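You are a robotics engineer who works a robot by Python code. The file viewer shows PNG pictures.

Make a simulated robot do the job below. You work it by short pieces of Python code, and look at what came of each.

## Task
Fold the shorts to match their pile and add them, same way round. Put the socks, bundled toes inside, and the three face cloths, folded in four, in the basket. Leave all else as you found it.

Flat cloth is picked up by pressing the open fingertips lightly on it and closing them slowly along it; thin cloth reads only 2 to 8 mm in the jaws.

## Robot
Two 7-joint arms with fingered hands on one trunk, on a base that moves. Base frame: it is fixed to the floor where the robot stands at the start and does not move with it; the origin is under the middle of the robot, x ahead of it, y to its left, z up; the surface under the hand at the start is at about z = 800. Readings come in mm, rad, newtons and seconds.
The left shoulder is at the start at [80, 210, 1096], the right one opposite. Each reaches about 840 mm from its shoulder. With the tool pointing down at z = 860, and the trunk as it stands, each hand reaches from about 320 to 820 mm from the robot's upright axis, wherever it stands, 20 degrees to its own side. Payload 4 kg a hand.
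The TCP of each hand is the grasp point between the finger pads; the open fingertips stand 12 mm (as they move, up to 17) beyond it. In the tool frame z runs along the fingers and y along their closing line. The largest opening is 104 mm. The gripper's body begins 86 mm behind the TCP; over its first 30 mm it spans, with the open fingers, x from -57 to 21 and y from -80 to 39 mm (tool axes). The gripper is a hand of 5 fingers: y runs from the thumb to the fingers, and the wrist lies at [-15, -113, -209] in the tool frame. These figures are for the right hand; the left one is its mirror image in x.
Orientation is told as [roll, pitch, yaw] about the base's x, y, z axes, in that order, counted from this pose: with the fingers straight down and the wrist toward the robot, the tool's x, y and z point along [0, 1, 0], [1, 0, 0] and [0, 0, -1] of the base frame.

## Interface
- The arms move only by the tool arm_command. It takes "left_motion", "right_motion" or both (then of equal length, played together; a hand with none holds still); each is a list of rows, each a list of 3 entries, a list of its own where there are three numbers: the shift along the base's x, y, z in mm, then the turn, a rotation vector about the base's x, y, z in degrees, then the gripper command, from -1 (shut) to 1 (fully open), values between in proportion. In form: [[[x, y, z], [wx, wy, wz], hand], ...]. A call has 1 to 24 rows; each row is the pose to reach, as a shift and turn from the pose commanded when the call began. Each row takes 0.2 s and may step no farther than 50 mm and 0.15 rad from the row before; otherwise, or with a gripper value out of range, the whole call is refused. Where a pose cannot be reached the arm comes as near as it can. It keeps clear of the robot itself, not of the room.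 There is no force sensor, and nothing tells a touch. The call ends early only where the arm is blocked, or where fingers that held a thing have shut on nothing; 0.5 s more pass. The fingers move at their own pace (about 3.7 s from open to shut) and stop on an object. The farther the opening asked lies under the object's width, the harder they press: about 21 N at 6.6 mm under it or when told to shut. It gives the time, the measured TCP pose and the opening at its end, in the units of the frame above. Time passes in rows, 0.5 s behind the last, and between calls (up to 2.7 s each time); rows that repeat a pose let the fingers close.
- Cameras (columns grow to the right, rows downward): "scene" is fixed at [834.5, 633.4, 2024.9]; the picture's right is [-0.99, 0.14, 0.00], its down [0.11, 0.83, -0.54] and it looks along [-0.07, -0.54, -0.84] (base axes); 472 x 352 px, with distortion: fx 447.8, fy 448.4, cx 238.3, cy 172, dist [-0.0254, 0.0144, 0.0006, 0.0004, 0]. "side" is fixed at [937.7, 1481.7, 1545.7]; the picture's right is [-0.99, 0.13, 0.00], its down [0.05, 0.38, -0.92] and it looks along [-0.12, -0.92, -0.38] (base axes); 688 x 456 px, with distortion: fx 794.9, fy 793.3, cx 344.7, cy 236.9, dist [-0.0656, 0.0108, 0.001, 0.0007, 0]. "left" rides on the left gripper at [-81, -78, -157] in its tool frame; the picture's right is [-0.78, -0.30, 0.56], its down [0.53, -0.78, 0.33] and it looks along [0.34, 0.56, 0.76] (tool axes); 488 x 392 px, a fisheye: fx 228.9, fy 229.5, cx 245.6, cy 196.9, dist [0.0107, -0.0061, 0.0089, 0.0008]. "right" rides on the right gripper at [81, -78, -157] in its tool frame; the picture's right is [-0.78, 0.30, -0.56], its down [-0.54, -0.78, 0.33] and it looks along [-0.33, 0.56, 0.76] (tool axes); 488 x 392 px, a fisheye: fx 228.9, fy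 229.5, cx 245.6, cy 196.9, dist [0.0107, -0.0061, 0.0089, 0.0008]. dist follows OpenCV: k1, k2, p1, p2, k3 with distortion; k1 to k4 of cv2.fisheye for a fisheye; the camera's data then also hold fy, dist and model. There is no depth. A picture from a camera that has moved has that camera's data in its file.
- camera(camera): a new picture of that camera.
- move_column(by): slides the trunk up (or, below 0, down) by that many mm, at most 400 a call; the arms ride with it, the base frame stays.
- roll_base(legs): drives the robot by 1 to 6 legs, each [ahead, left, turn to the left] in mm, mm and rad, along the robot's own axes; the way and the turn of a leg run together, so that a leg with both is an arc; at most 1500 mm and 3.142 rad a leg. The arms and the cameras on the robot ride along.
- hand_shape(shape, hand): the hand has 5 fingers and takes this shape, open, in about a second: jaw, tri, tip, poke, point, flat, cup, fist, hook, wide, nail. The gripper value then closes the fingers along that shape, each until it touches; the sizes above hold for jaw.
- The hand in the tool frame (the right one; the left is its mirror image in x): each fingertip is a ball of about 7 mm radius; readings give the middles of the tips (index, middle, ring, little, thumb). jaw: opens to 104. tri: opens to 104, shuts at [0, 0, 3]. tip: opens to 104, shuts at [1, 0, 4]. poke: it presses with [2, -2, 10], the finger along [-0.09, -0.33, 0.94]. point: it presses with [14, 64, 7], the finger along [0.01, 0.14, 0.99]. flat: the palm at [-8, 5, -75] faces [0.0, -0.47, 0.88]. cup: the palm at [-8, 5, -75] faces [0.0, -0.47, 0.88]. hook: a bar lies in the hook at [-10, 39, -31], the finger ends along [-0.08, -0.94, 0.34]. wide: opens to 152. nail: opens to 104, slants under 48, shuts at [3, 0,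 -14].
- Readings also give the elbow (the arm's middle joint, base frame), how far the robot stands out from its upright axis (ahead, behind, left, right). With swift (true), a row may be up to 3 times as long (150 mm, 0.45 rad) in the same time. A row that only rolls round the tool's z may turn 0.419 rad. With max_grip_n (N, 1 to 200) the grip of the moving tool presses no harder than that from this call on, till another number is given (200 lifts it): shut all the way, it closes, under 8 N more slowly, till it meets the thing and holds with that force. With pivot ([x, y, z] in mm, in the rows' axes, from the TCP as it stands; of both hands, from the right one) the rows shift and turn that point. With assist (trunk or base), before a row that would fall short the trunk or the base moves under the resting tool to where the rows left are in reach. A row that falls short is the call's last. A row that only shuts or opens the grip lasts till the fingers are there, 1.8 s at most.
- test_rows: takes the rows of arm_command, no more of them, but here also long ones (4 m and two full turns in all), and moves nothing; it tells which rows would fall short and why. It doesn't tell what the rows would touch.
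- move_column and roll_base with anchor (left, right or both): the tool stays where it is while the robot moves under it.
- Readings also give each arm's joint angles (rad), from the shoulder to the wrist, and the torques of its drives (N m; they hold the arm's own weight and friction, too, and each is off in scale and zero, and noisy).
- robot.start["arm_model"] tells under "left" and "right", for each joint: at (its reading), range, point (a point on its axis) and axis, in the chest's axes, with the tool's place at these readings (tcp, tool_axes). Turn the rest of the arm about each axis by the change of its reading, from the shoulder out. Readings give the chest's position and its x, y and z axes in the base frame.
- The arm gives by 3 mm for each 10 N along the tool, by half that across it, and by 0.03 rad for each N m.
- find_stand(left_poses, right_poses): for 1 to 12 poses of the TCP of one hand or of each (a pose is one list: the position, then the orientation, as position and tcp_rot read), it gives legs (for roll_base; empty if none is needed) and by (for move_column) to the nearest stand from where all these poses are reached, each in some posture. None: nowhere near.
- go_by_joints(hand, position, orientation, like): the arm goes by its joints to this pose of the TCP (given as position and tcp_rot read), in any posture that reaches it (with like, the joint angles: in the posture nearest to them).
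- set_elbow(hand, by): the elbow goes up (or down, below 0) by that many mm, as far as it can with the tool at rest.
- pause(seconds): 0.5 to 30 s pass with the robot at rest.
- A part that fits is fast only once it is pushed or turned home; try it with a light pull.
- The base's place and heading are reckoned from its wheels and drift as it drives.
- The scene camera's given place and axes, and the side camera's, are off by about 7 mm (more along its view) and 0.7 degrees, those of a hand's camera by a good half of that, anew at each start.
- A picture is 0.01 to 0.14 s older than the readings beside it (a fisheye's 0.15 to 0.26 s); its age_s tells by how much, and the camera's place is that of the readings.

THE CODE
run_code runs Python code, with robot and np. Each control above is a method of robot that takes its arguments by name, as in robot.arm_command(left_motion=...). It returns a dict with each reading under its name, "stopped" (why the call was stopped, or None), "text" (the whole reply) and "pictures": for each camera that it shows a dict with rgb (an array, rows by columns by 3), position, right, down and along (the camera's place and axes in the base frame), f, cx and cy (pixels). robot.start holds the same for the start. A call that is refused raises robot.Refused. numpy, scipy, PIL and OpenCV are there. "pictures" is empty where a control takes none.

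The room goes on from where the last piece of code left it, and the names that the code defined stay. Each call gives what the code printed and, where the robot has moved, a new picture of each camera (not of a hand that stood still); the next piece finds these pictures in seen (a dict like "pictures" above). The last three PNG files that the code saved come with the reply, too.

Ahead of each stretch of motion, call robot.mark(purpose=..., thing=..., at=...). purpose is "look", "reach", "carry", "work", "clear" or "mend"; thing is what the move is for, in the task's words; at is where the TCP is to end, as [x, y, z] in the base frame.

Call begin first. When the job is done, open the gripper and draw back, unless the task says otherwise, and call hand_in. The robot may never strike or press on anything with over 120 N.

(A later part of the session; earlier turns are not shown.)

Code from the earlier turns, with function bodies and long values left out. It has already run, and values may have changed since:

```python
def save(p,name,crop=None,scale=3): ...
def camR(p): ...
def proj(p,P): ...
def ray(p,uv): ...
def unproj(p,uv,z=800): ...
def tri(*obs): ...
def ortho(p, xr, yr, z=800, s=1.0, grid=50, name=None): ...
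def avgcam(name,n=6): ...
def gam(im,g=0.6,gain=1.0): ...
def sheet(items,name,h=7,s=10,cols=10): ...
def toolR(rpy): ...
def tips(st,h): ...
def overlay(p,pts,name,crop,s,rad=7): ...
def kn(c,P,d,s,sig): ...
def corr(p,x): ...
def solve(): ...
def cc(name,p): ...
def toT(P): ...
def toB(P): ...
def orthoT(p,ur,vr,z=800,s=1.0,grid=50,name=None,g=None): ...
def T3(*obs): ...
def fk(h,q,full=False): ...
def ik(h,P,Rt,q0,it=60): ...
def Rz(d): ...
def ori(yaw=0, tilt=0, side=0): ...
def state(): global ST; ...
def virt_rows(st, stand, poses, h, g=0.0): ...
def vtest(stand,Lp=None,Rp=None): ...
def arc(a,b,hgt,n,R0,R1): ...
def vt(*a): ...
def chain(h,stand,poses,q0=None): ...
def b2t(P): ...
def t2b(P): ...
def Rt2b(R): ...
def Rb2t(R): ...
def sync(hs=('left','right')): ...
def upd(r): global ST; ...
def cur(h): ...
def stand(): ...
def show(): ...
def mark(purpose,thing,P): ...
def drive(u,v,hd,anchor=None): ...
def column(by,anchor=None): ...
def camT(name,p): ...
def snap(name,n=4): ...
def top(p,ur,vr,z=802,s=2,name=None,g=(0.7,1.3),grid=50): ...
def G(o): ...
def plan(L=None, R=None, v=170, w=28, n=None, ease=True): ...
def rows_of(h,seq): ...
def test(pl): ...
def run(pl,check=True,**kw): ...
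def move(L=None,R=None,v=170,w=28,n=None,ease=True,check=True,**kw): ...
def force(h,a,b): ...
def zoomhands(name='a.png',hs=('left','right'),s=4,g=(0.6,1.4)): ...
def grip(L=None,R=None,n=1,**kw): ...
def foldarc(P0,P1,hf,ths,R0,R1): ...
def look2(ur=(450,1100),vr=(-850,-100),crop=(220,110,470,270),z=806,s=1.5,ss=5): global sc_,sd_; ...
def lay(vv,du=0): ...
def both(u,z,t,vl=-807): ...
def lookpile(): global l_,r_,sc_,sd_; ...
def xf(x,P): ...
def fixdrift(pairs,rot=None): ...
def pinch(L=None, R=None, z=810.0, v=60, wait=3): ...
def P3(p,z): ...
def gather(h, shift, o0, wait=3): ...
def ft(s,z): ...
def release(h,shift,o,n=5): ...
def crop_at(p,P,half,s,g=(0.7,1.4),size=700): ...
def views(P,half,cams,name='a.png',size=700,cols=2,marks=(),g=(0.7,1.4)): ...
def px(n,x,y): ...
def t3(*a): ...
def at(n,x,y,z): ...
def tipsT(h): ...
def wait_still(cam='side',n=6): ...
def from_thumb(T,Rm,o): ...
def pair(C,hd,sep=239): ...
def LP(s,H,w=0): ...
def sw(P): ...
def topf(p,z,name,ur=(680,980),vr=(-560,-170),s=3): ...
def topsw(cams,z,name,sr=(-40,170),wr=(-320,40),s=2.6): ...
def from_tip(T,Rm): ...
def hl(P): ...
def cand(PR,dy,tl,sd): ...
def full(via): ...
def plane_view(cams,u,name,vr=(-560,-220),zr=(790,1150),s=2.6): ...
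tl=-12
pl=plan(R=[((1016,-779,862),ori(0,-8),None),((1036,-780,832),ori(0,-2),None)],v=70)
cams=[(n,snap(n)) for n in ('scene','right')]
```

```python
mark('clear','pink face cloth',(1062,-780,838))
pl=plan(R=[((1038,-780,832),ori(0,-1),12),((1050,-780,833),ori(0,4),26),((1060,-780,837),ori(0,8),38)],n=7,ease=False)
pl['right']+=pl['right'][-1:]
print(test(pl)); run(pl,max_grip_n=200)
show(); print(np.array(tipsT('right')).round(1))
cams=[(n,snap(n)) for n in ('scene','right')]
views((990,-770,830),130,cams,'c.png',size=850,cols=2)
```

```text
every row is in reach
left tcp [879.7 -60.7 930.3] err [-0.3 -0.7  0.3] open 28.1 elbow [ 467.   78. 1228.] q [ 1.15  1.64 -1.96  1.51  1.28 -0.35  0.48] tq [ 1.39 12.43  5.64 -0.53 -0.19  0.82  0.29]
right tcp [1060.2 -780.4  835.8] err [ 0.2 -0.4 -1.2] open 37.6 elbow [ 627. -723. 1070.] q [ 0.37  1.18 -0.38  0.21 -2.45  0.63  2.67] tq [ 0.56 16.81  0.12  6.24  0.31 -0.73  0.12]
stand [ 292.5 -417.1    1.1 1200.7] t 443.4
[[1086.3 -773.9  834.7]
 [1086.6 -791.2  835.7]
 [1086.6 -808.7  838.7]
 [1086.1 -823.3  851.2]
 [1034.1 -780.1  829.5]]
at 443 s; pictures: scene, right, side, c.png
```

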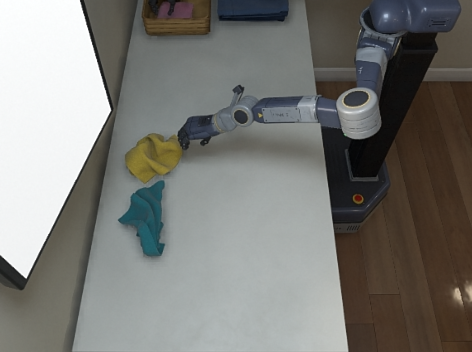

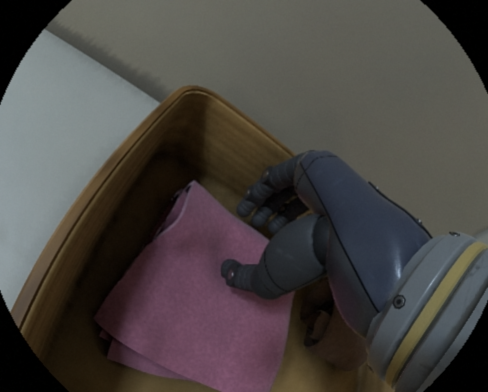

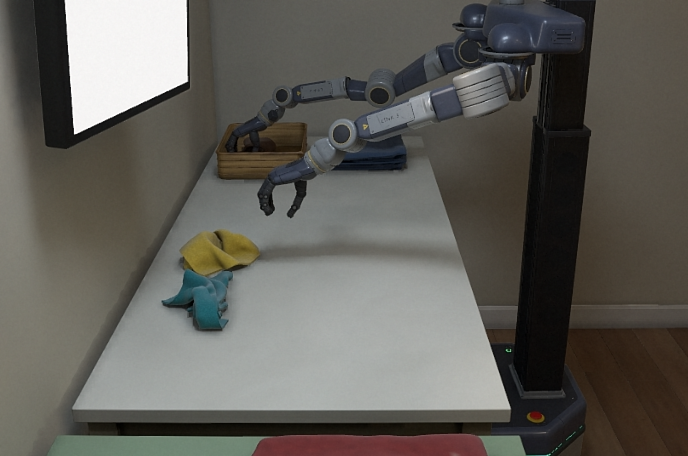

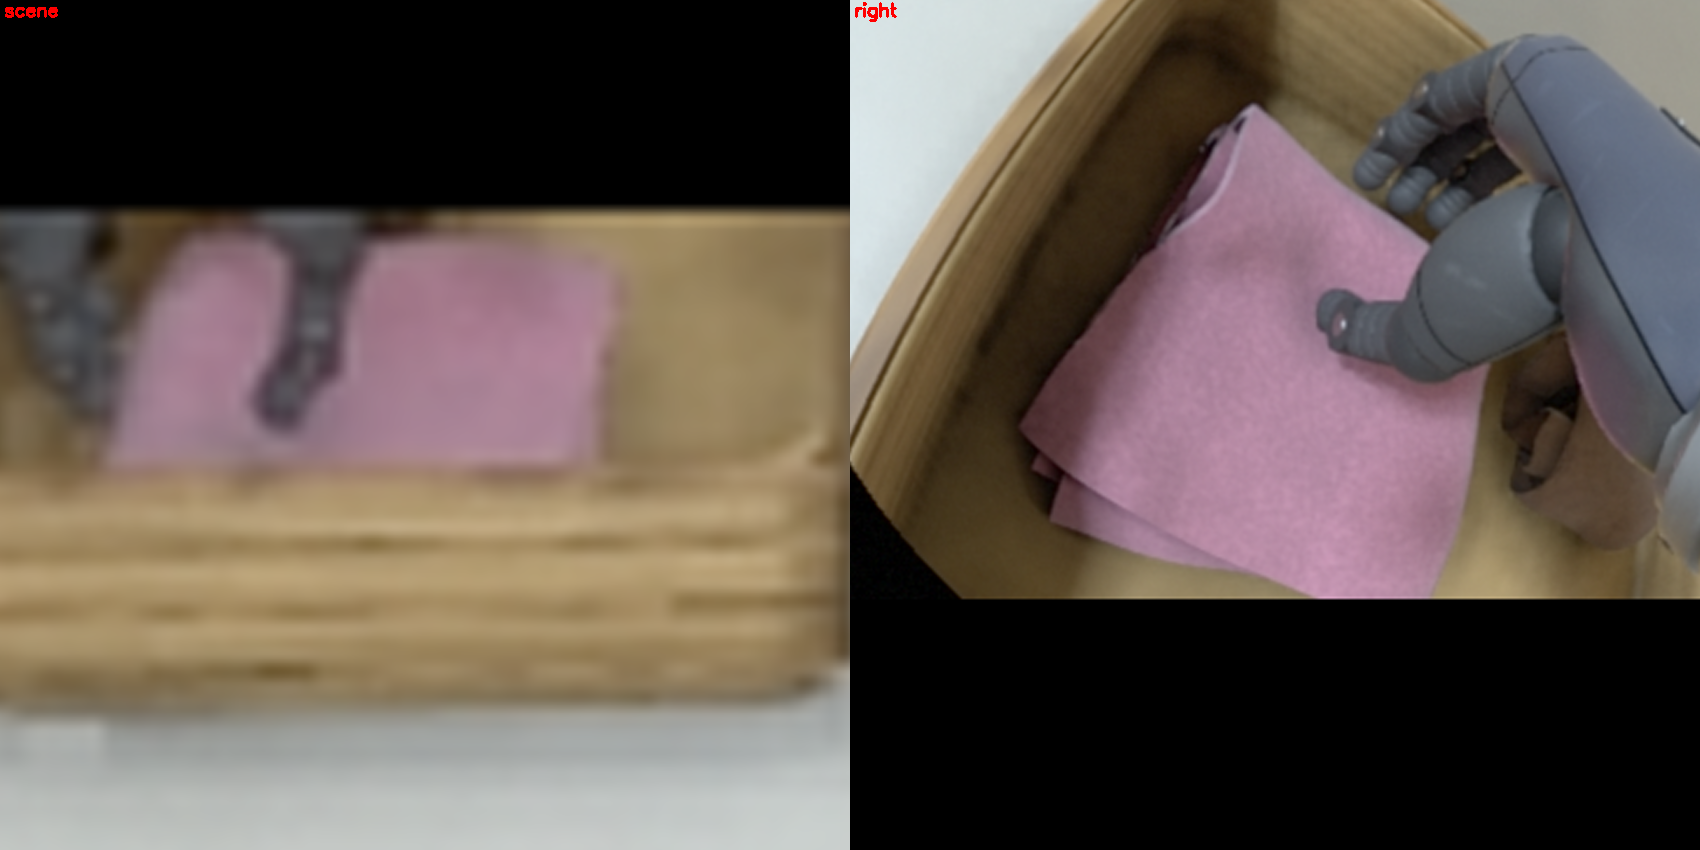

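```python
mark('clear','pink face cloth',(960,-690,960))
pl=plan(R=[((1056,-780,880),ori(0,9),None),((1025,-765,935),ori(0,8),None),((965,-700,960),ori(0,6),32)],v=150)
print(test(pl)); run(pl)
show()
cams=[(n,snap(n)) for n in ('scene','right')]
views((1000,-780,820),120,cams,'c.png',size=850,cols=2)
top(cams[1][1],(850,1130),(-1050,-670),z=820,s=3,name='d.png',grid=20);
```

```text
right hand would fall short: row 8 (row 8: joint 5, 7 at its end (1 is at the shoulder); short by 16.0 mm and 0.017 rad; another posture of the arm reaches the last pose; with assist the robot looks for a place from which the rows are in reach)
NOT RUN: right hand would fall short: row 8 (row 8: joint 5, 7 at its end (1 is at the shoulder); short by 16.0 mm and 0.017 rad; another posture of the arm reaches the last pose; with assist the robot looks for a place from which the rows are in reach)
Traceback (most recent call last):
  File "code151", line 3, in <module>
    print(test(pl)); run(pl)
                     ~~~^^^^
  File "code13", line 41, in run
    if 'every row is in reach' not in t: print('NOT RUN:',t); raise RuntimeError('reach')
                                                              ^^^^^^^^^^^^^^^^^^^^^^^^^^^
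RuntimeError: reach
at 443 s; pictures: scene, side
```

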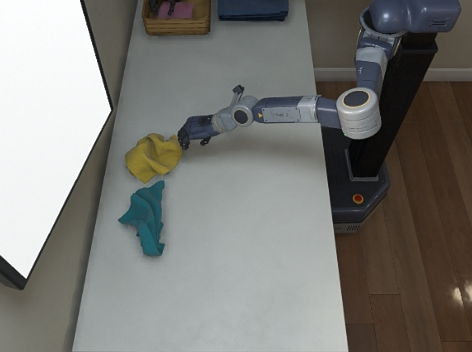

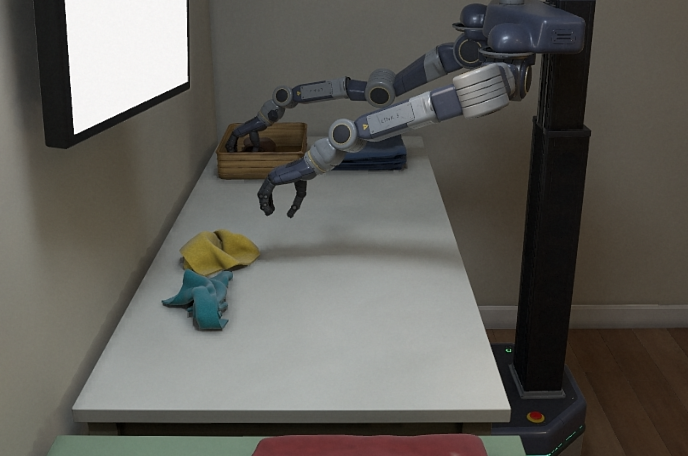

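```python
mark('clear','pink face cloth',(1020,-768,975))
pl=plan(R=[((1056,-780,880),ori(0,9),None),((1020,-768,975),ori(0,8),32)],v=150)
print(test(pl)); run(pl)
show()
cams=[(n,snap(n)) for n in ('scene','right')]
views((1000,-780,820),120,cams,'c.png',size=850,cols=2)
top(cams[1][1],(850,1130),(-1050,-670),z=820,s=3,name='d.png',grid=20);
```

```text
every row is in reach
left tcp [879.7 -60.7 930.3] err [-0.3 -0.7  0.3] open 28.1 elbow [ 467.   78. 1228.] q [ 1.15  1.64 -1.96  1.51  1.29 -0.35  0.47] tq [ 1.59 12.18  5.53 -0.69 -0.2   0.85  0.32]
right tcp [1020.7 -767.   974.6] err [ 0.7  1.  -0.4] open 33.7 elbow [ 600. -758. 1052.] q [ 0.53  1.11 -0.48  0.88 -2.6   1.13  3.01] tq [-0.06 16.31  1.27  5.22  0.12 -0.94  0.17]
stand [ 292.5 -417.1    1.1 1200.2] t 445.6
at 446 s; pictures: scene, right, side, c.png, d.png
```

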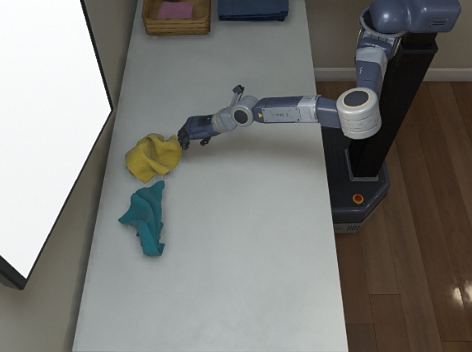

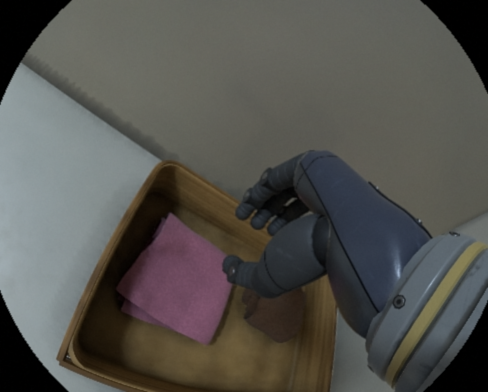

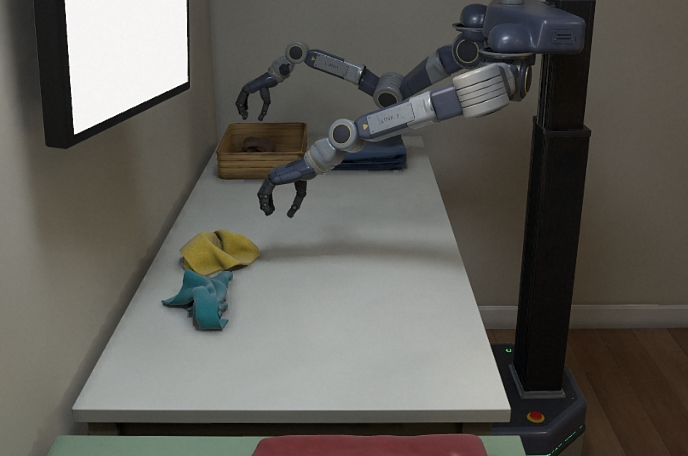

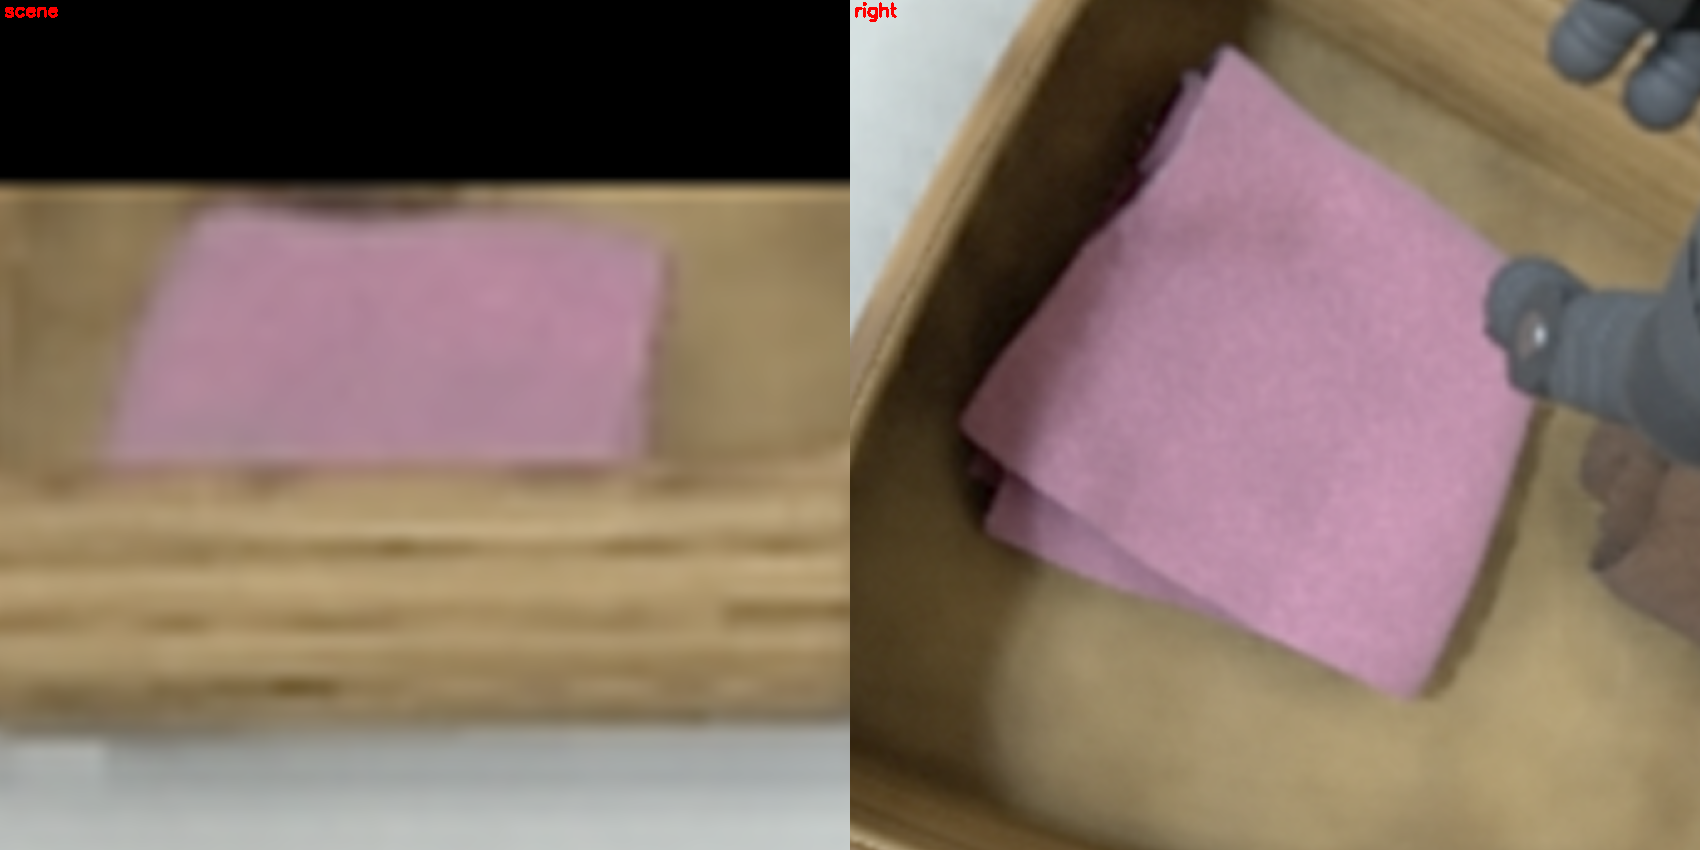

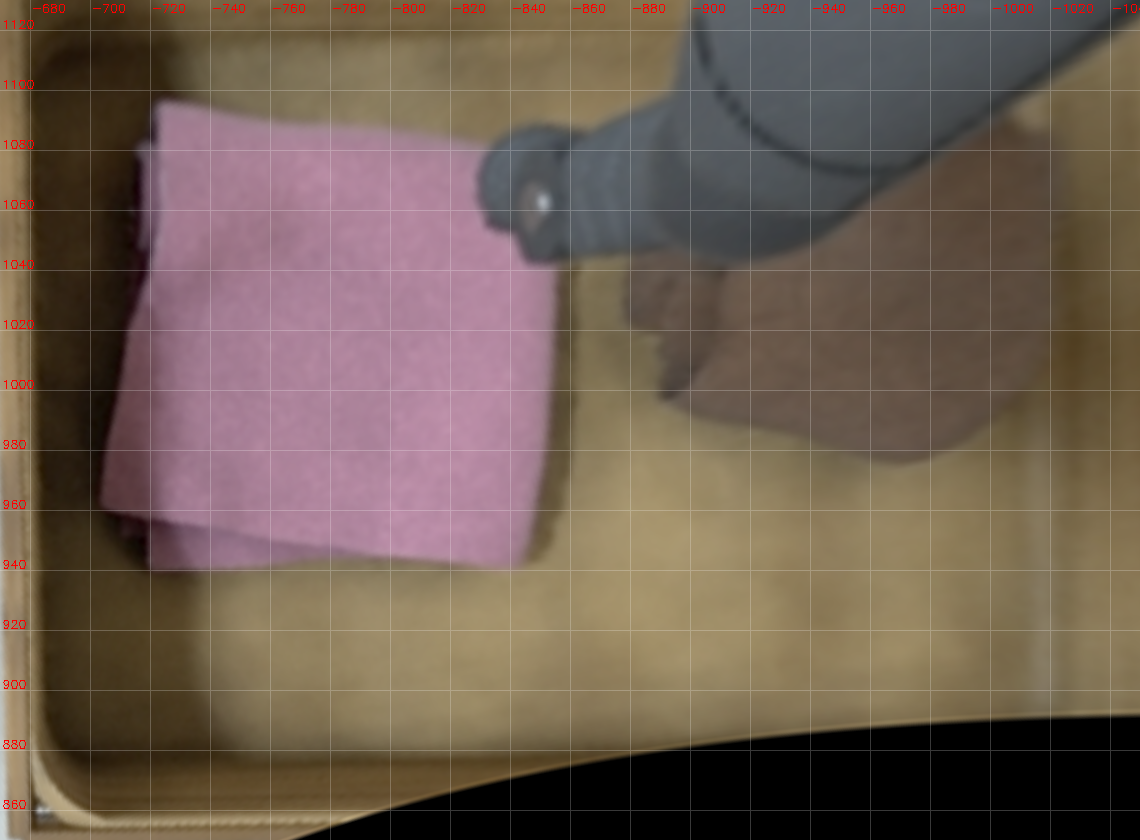

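```python
cams=[(n,snap(n,6)) for n in ('scene','side','left')]
YC=cams
views((1020,-85,815),130,cams,'a.png',size=800,cols=2)
a=top(cams[0][1],(900,1150),(-230,70),z=808,s=3,name='b.png',grid=20)
a=top(cams[2][1],(900,1150),(-230,70),z=808,s=3,name='c.png',grid=20)
```

```text
at 446 s; pictures: a.png, b.png, c.png
```

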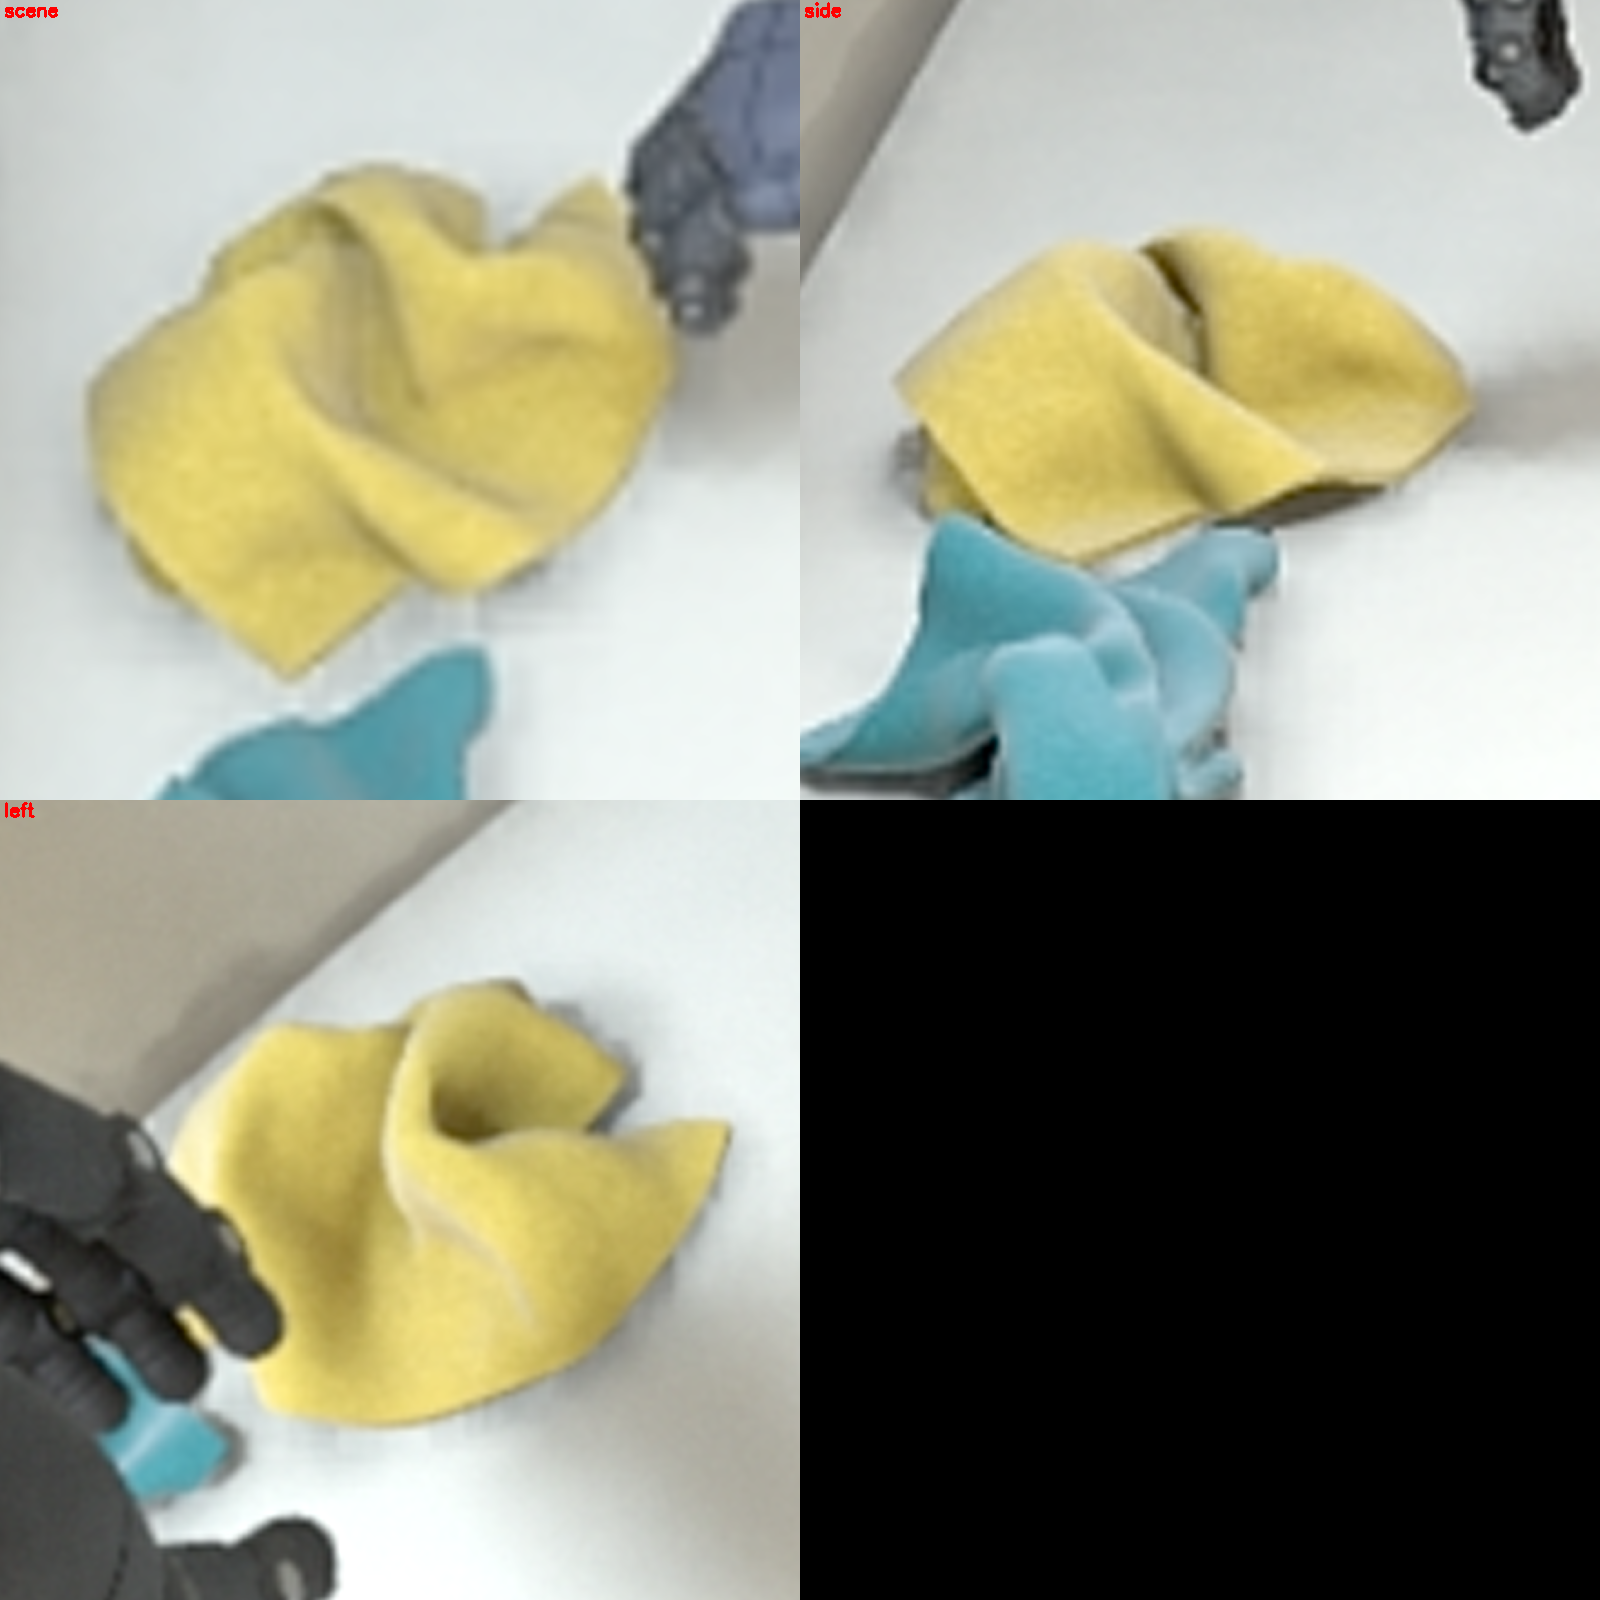

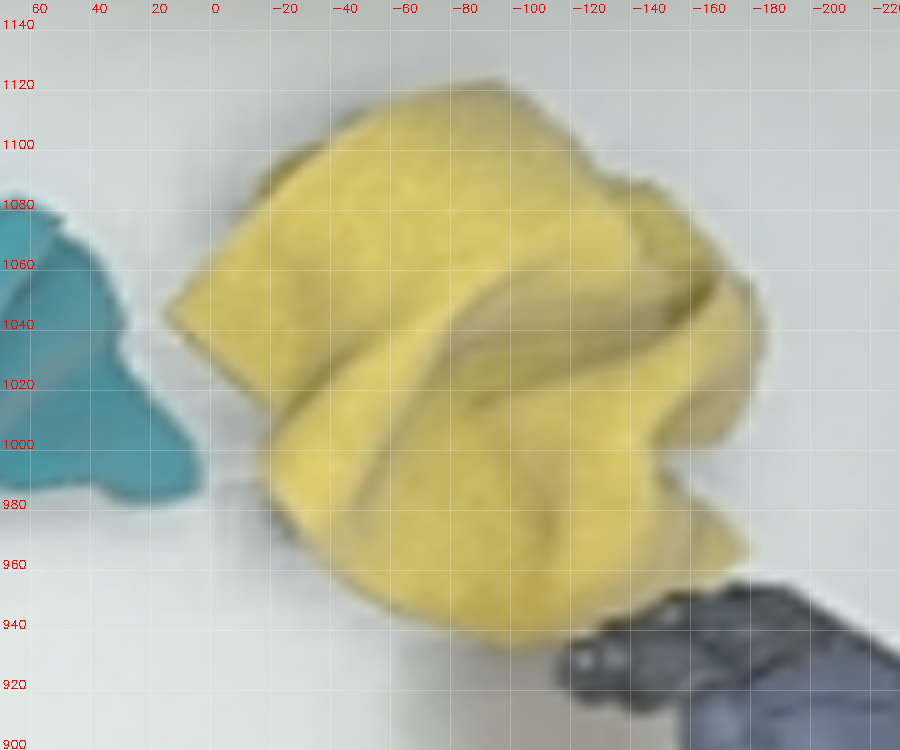

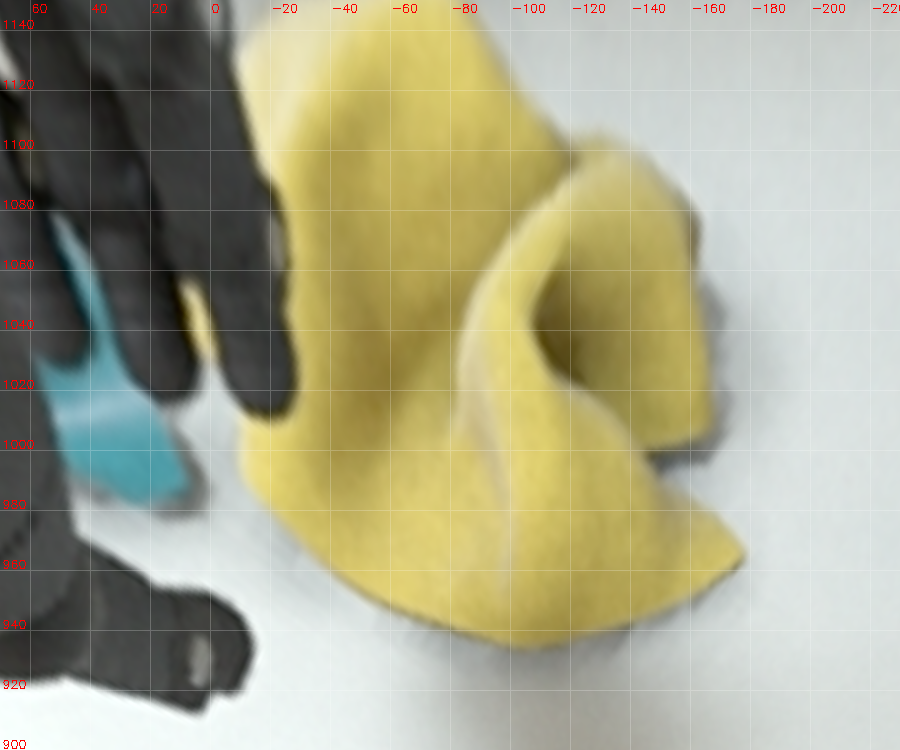

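```python
A=np.array([1045,14,803.]); Bc=np.array([966,-179,803.])
def cp(Cn,yaw,o,ins=3,z=810): d=Rz(yaw)@np.array([1.,0,0]); P=Cn+d*(ins+o/2+8); P[2]=z; return P
qR=[1.12,0.7,-2.14,1.76,-0.74,-0.94,1.59]
print(robot.start['arm_model']['right']['range'])
for st in [(326,-305,0,1200),(326,-305,0,1140),(326,-290,0,1140),(326,-290,0,1110),(326,-275,0,1140)]:
    print(st)
    for yl in (-50,-65):
        o=chain('left',st,[(cp(A,yl,26),ori(yl,5.5))]); print('  A',yl,np.round(o[0][0],2),round(o[0][1],1),o[0][3][3].round())
    o=chain('right',st,[(cp(Bc,62,26),ori(62,5.5))],qR); print('  B',np.round(o[0][0],2),round(o[0][1],1),o[0][3][3].round())
    for P,Rm in [((985,-778,903),ori(0,-12)),((1036,-780,850),ori(0,0)),((1060,-780,855),ori(0,8))]:
        o=chain('right',st,[(P,Rm)],qR); print('  K',np.round(o[0][0],2),round(o[0][1],1),o[0][3][3].round())
```

```text
[[-1.8675, 1.8675], [-1.15192, 2.16421], [-2.56563, 2.56563], [0.03491, 2.56563], [-2.86234, 2.86234], [-2.00713, 2.00713], [-3.00197, 3.00197]]
(326, -305, 0, 1200)
  A -50 [ 0.36  1.25 -1.27  0.06  2.03 -1.   -1.5 ] 31.9 [ 661.   23. 1099.]
  A -65 [ 0.36  1.26 -1.31  0.06  2.07 -1.15 -1.69] 48.3 [ 662.   25. 1104.]
  B [-0.4   1.27 -2.51  0.06  0.04  0.69  2.08] 5.2 [ 676. -412. 1127.]
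  K [ 0.62  1.5  -1.94  0.27  2.09 -1.   -0.44] 0.2 [ 636. -704. 1187.]
  K [ 0.52  1.35 -2.44  0.06 -0.31  0.75  2.45] 6.4 [ 654. -671. 1152.]
  K [ 0.52  1.33 -2.3   0.06 -0.28  0.63  2.32] 6.5 [ 651. -674. 1143.]
(326, -305, 0, 1140)
  A -50 [ 0.36  1.35 -1.44  0.06  2.18 -1.09 -1.42] 21.2 [ 669.   28. 1072.]
  A -65 [ 0.36  1.36 -1.44  0.06  2.19 -1.23 -1.63] 38.1 [ 669.   29. 1074.]
  B [-0.28  1.34 -1.59  0.27  2.05 -0.75 -0.81] 0.1 [ 690. -454. 1073.]
  K [ 0.64  1.63 -2.09  0.33  2.25 -1.07 -0.4 ] 0.2 [ 632. -706. 1170.]
  K [ 0.55  1.48 -2.27  0.14 -0.53  0.82  2.53] 0.5 [ 651. -684. 1126.]
  K [ 0.57  1.47 -2.29  0.17 -0.38  0.68  2.43] 0.4 [ 648. -687. 1123.]
(326, -290, 0, 1140)
  A -50 [ 0.34  1.35 -1.42  0.06  2.16 -1.08 -1.41] 18.2 [ 672.   37. 1071.]
  A -65 [ 0.34  1.35 -1.42  0.06  2.17 -1.22 -1.61] 35.2 [ 672.   38. 1073.]
  B [-0.27  1.47 -2.43  0.36 -0.13  0.65  2.17] 0.2 [ 696. -431. 1127.]
  K [ 0.61  1.6  -2.04  0.21  2.23 -1.11 -0.48] 0.1 [ 638. -685. 1159.]
  K [ 0.54  1.45 -2.37  0.06 -0.39  0.86  2.48] 3.5 [ 653. -665. 1121.]
  K [ 0.55  1.43 -2.3   0.06 -0.33  0.74  2.37] 2.5 [ 651. -667. 1113.]
(326, -290, 0, 1110)
  A -50 [ 0.34  1.4  -1.5   0.06  2.22 -1.13 -1.37] 14.4 [ 675.   38. 1057.]
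  A -65 [ 0.34  1.4  -1.48  0.06  2.22 -1.27 -1.58] 31.6 [ 675.   39. 1059.]
  B [-0.17  1.36 -1.47  0.44  1.84 -0.79 -0.68] 0.2 [ 695. -469. 1047.]
  K [ 0.61  1.65 -2.06  0.2   2.26 -1.16 -0.47] 0.1 [ 638. -684. 1145.]
  K [ 0.54  1.51 -2.4   0.06 -0.37  0.91  2.5 ] 1.2 [ 654. -665. 1107.]
  K [ 0.55  1.49 -2.27  0.09 -0.39  0.77  2.42] 0.2 [ 650. -670. 1099.]
(326, -275, 0, 1140)
  A -50 [ 0.32  1.34 -1.4   0.06  2.13 -1.07 -1.39] 15.5 [ 674.   45. 1070.]
  A -65 [ 0.32  1.35 -1.41  0.06  2.15 -1.22 -1.59] 32.5 [ 674.   47. 1072.]
  B [-0.24  1.51 -2.53  0.43  0.01  0.63  2.11] 0.1 [ 697. -423. 1140.]
  K [ 0.57  1.56 -1.9   0.06  2.13 -1.16 -0.56] 1.3 [ 645. -662. 1145.]
  K [ 0.56  1.46 -2.43  0.06 -0.32  0.85  2.45] 8.6 [ 650. -654. 1122.]
  K [ 0.57  1.43 -2.31  0.06 -0.3   0.73  2.35] 7.9 [ 648. -657. 1113.]
at 446 s; pictures: none, as the robot has not moved
```

```python
views((1030,130,820),150,YC,'a.png',size=800,cols=2)
a=top(YC[0][1],(920,1150),(-20,290),z=808,s=3,name='b.png',grid=20)
for st in [(328,-295,0,1130)]:
    for yl,tl,sd in ((-50,5.5,8),(-60,5.5,10),(-60,5.5,14),(-65,5.5,16),(-45,5.5,6)):
        o=chain('left',st,[(cp(A,yl,26),ori(yl,tl,sd))]); print('  A',yl,sd,np.round(o[0][0],2),round(o[0][1],1),o[0][3][3].round(),o[0][3][0].round())
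```

```text
A -50 8 [ 0.35  1.35 -1.33  0.1   2.03 -1.02 -1.44] 0.3 [ 673.   34. 1060.] [ 405.  -84. 1200.]
  A -60 10 [ 0.34  1.35 -1.27  0.06  2.01 -1.11 -1.63] 6.2 [ 674.   31. 1060.] [ 405.  -84. 1200.]
  A -60 14 [ 0.39  1.33 -1.26  0.18  1.97 -1.04 -1.61] 0.3 [ 666.   44. 1053.] [ 405.  -84. 1200.]
  A -65 16 [ 0.37  1.33 -1.21  0.13  1.96 -1.08 -1.74] 0.1 [ 668.   39. 1053.] [ 405.  -84. 1200.]
  A -45 6 [ 0.37  1.35 -1.38  0.14  2.04 -0.98 -1.32] 0.2 [ 671.   39. 1061.] [ 405.  -84. 1200.]
at 446 s; pictures: a.png, b.png
```

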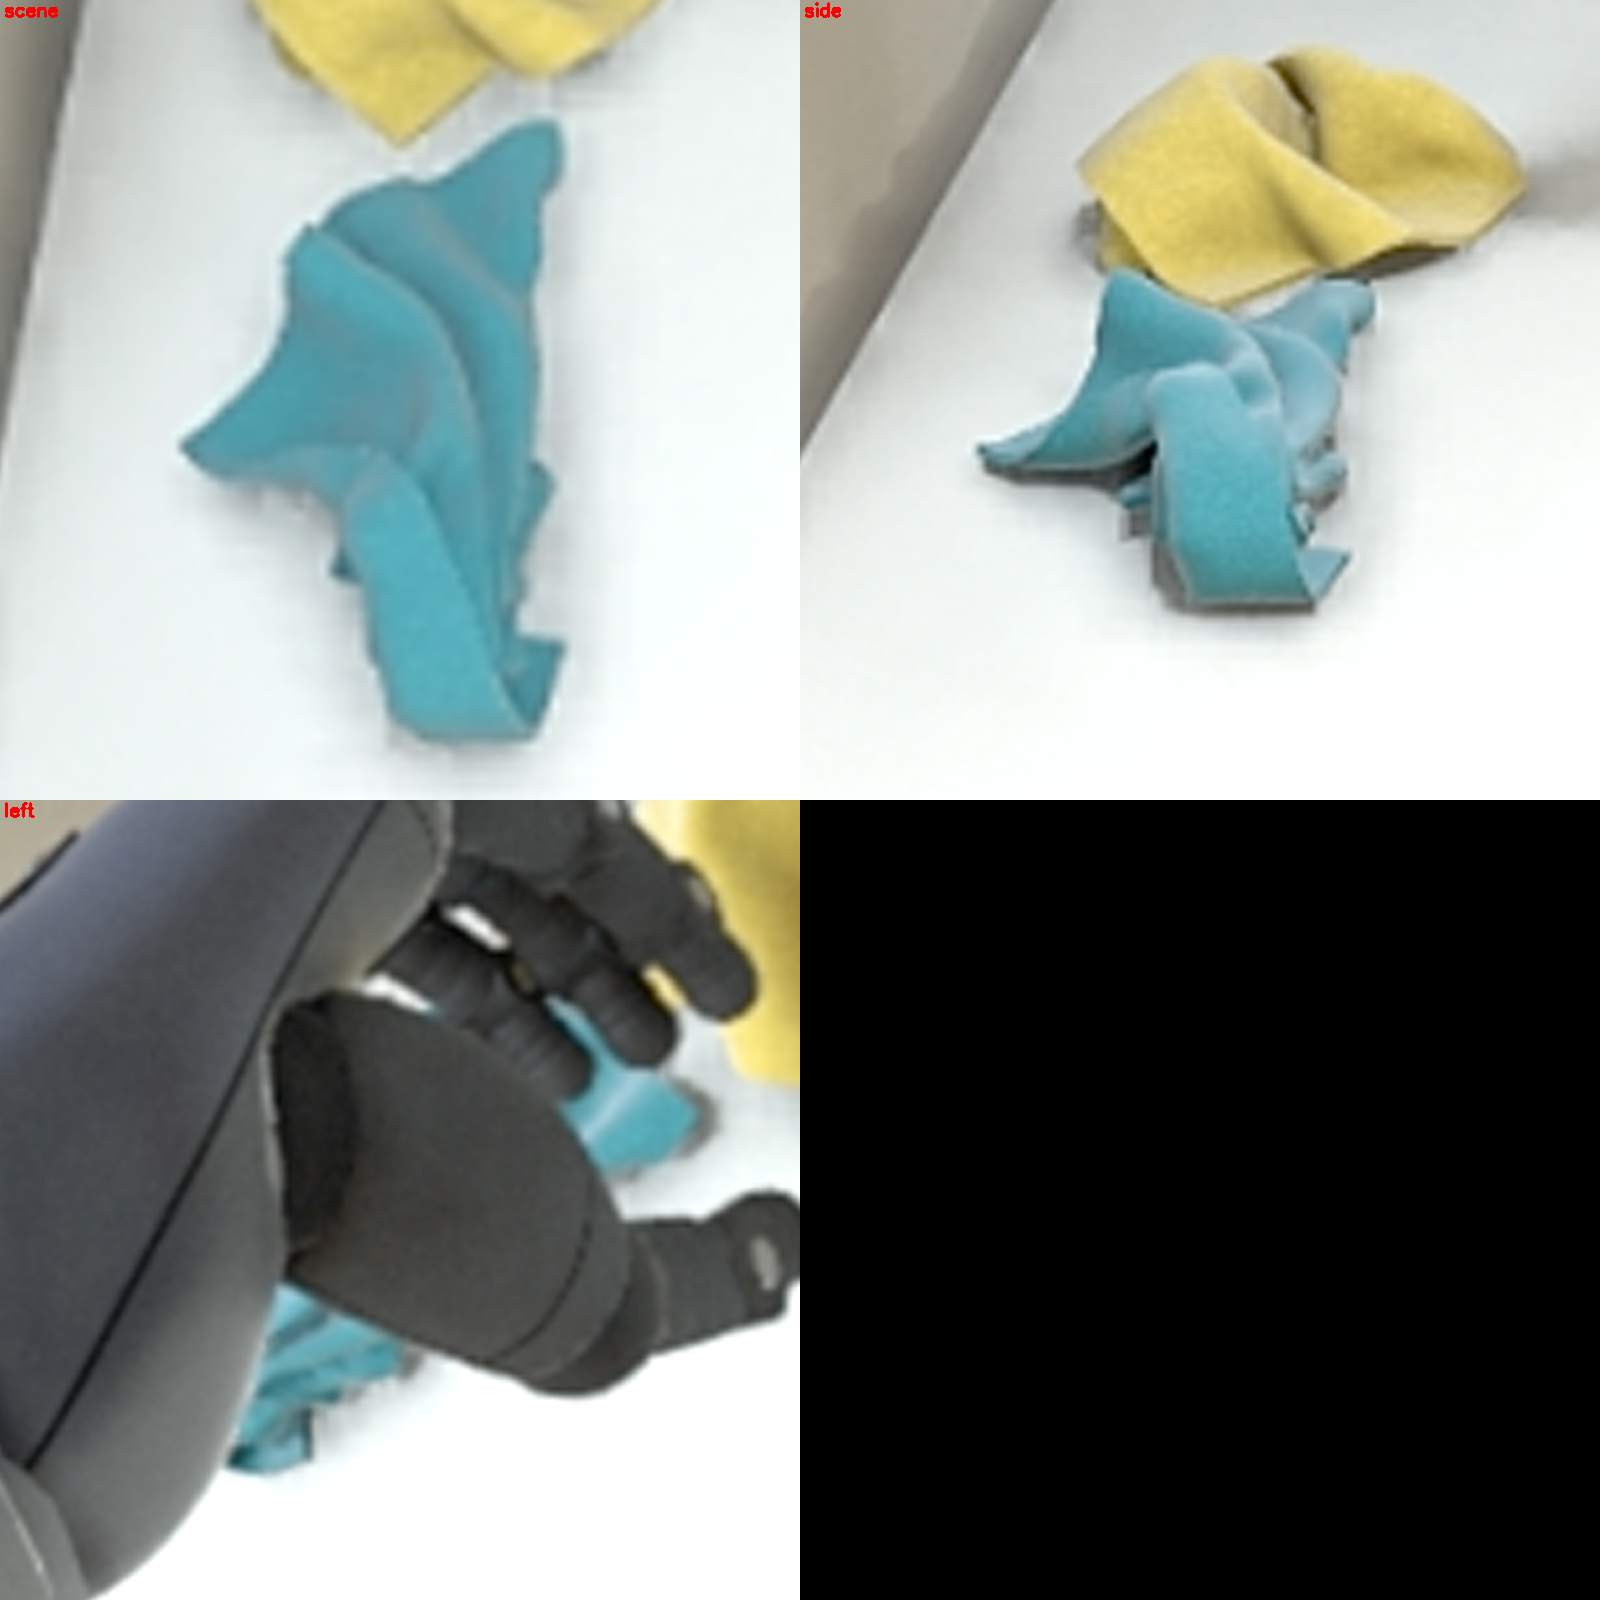

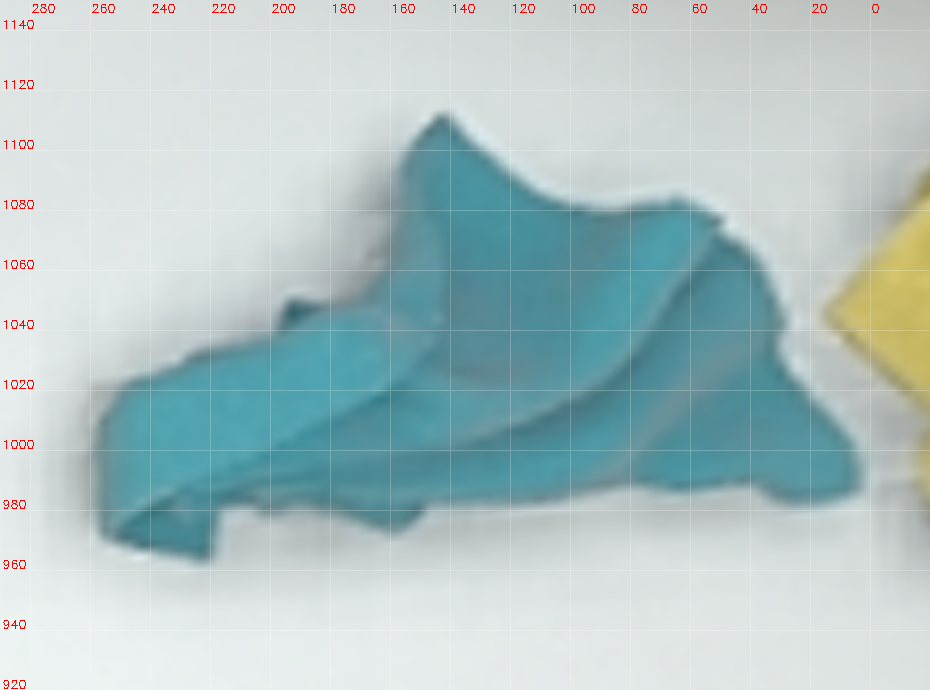

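```python
mark('reach','yellow face cloth',cp(Bc,60,26))
r=drive(324,-288,0.5); print(r['stopped'])
r=robot.move_column(by=-50); upd(r); sync()
show()
l_=snap('left',5); r_=snap('right',5)
a=top(l_,(900,1150),(-230,270),z=803,s=3,name='b.png',grid=20)
a=top(YC[0][1],(900,1150),(-230,270),z=803,s=3,name='c.png',grid=20)
```

```text
None
left tcp [913.   61.4 880.2] err [0. 0. 0.] open 28.1 elbow [ 502.  205. 1178.] q [ 1.15  1.64 -1.97  1.51  1.28 -0.36  0.48] tq [ 1.17 12.13  5.2  -0.94 -0.27  0.94  0.34]
right tcp [1046.3 -647.   925.1] err [0. 0. 0.] open 33.7 elbow [ 626. -633. 1001.] q [ 0.53  1.11 -0.48  0.88 -2.6   1.13  3.01] tq [ 0.39 15.57  1.28  5.05  0.18 -1.    0.07]
stand [ 322.1 -287.     0.6 1149.7] t 448.7
at 449 s; pictures: scene, right, left, side, b.png, c.png
```

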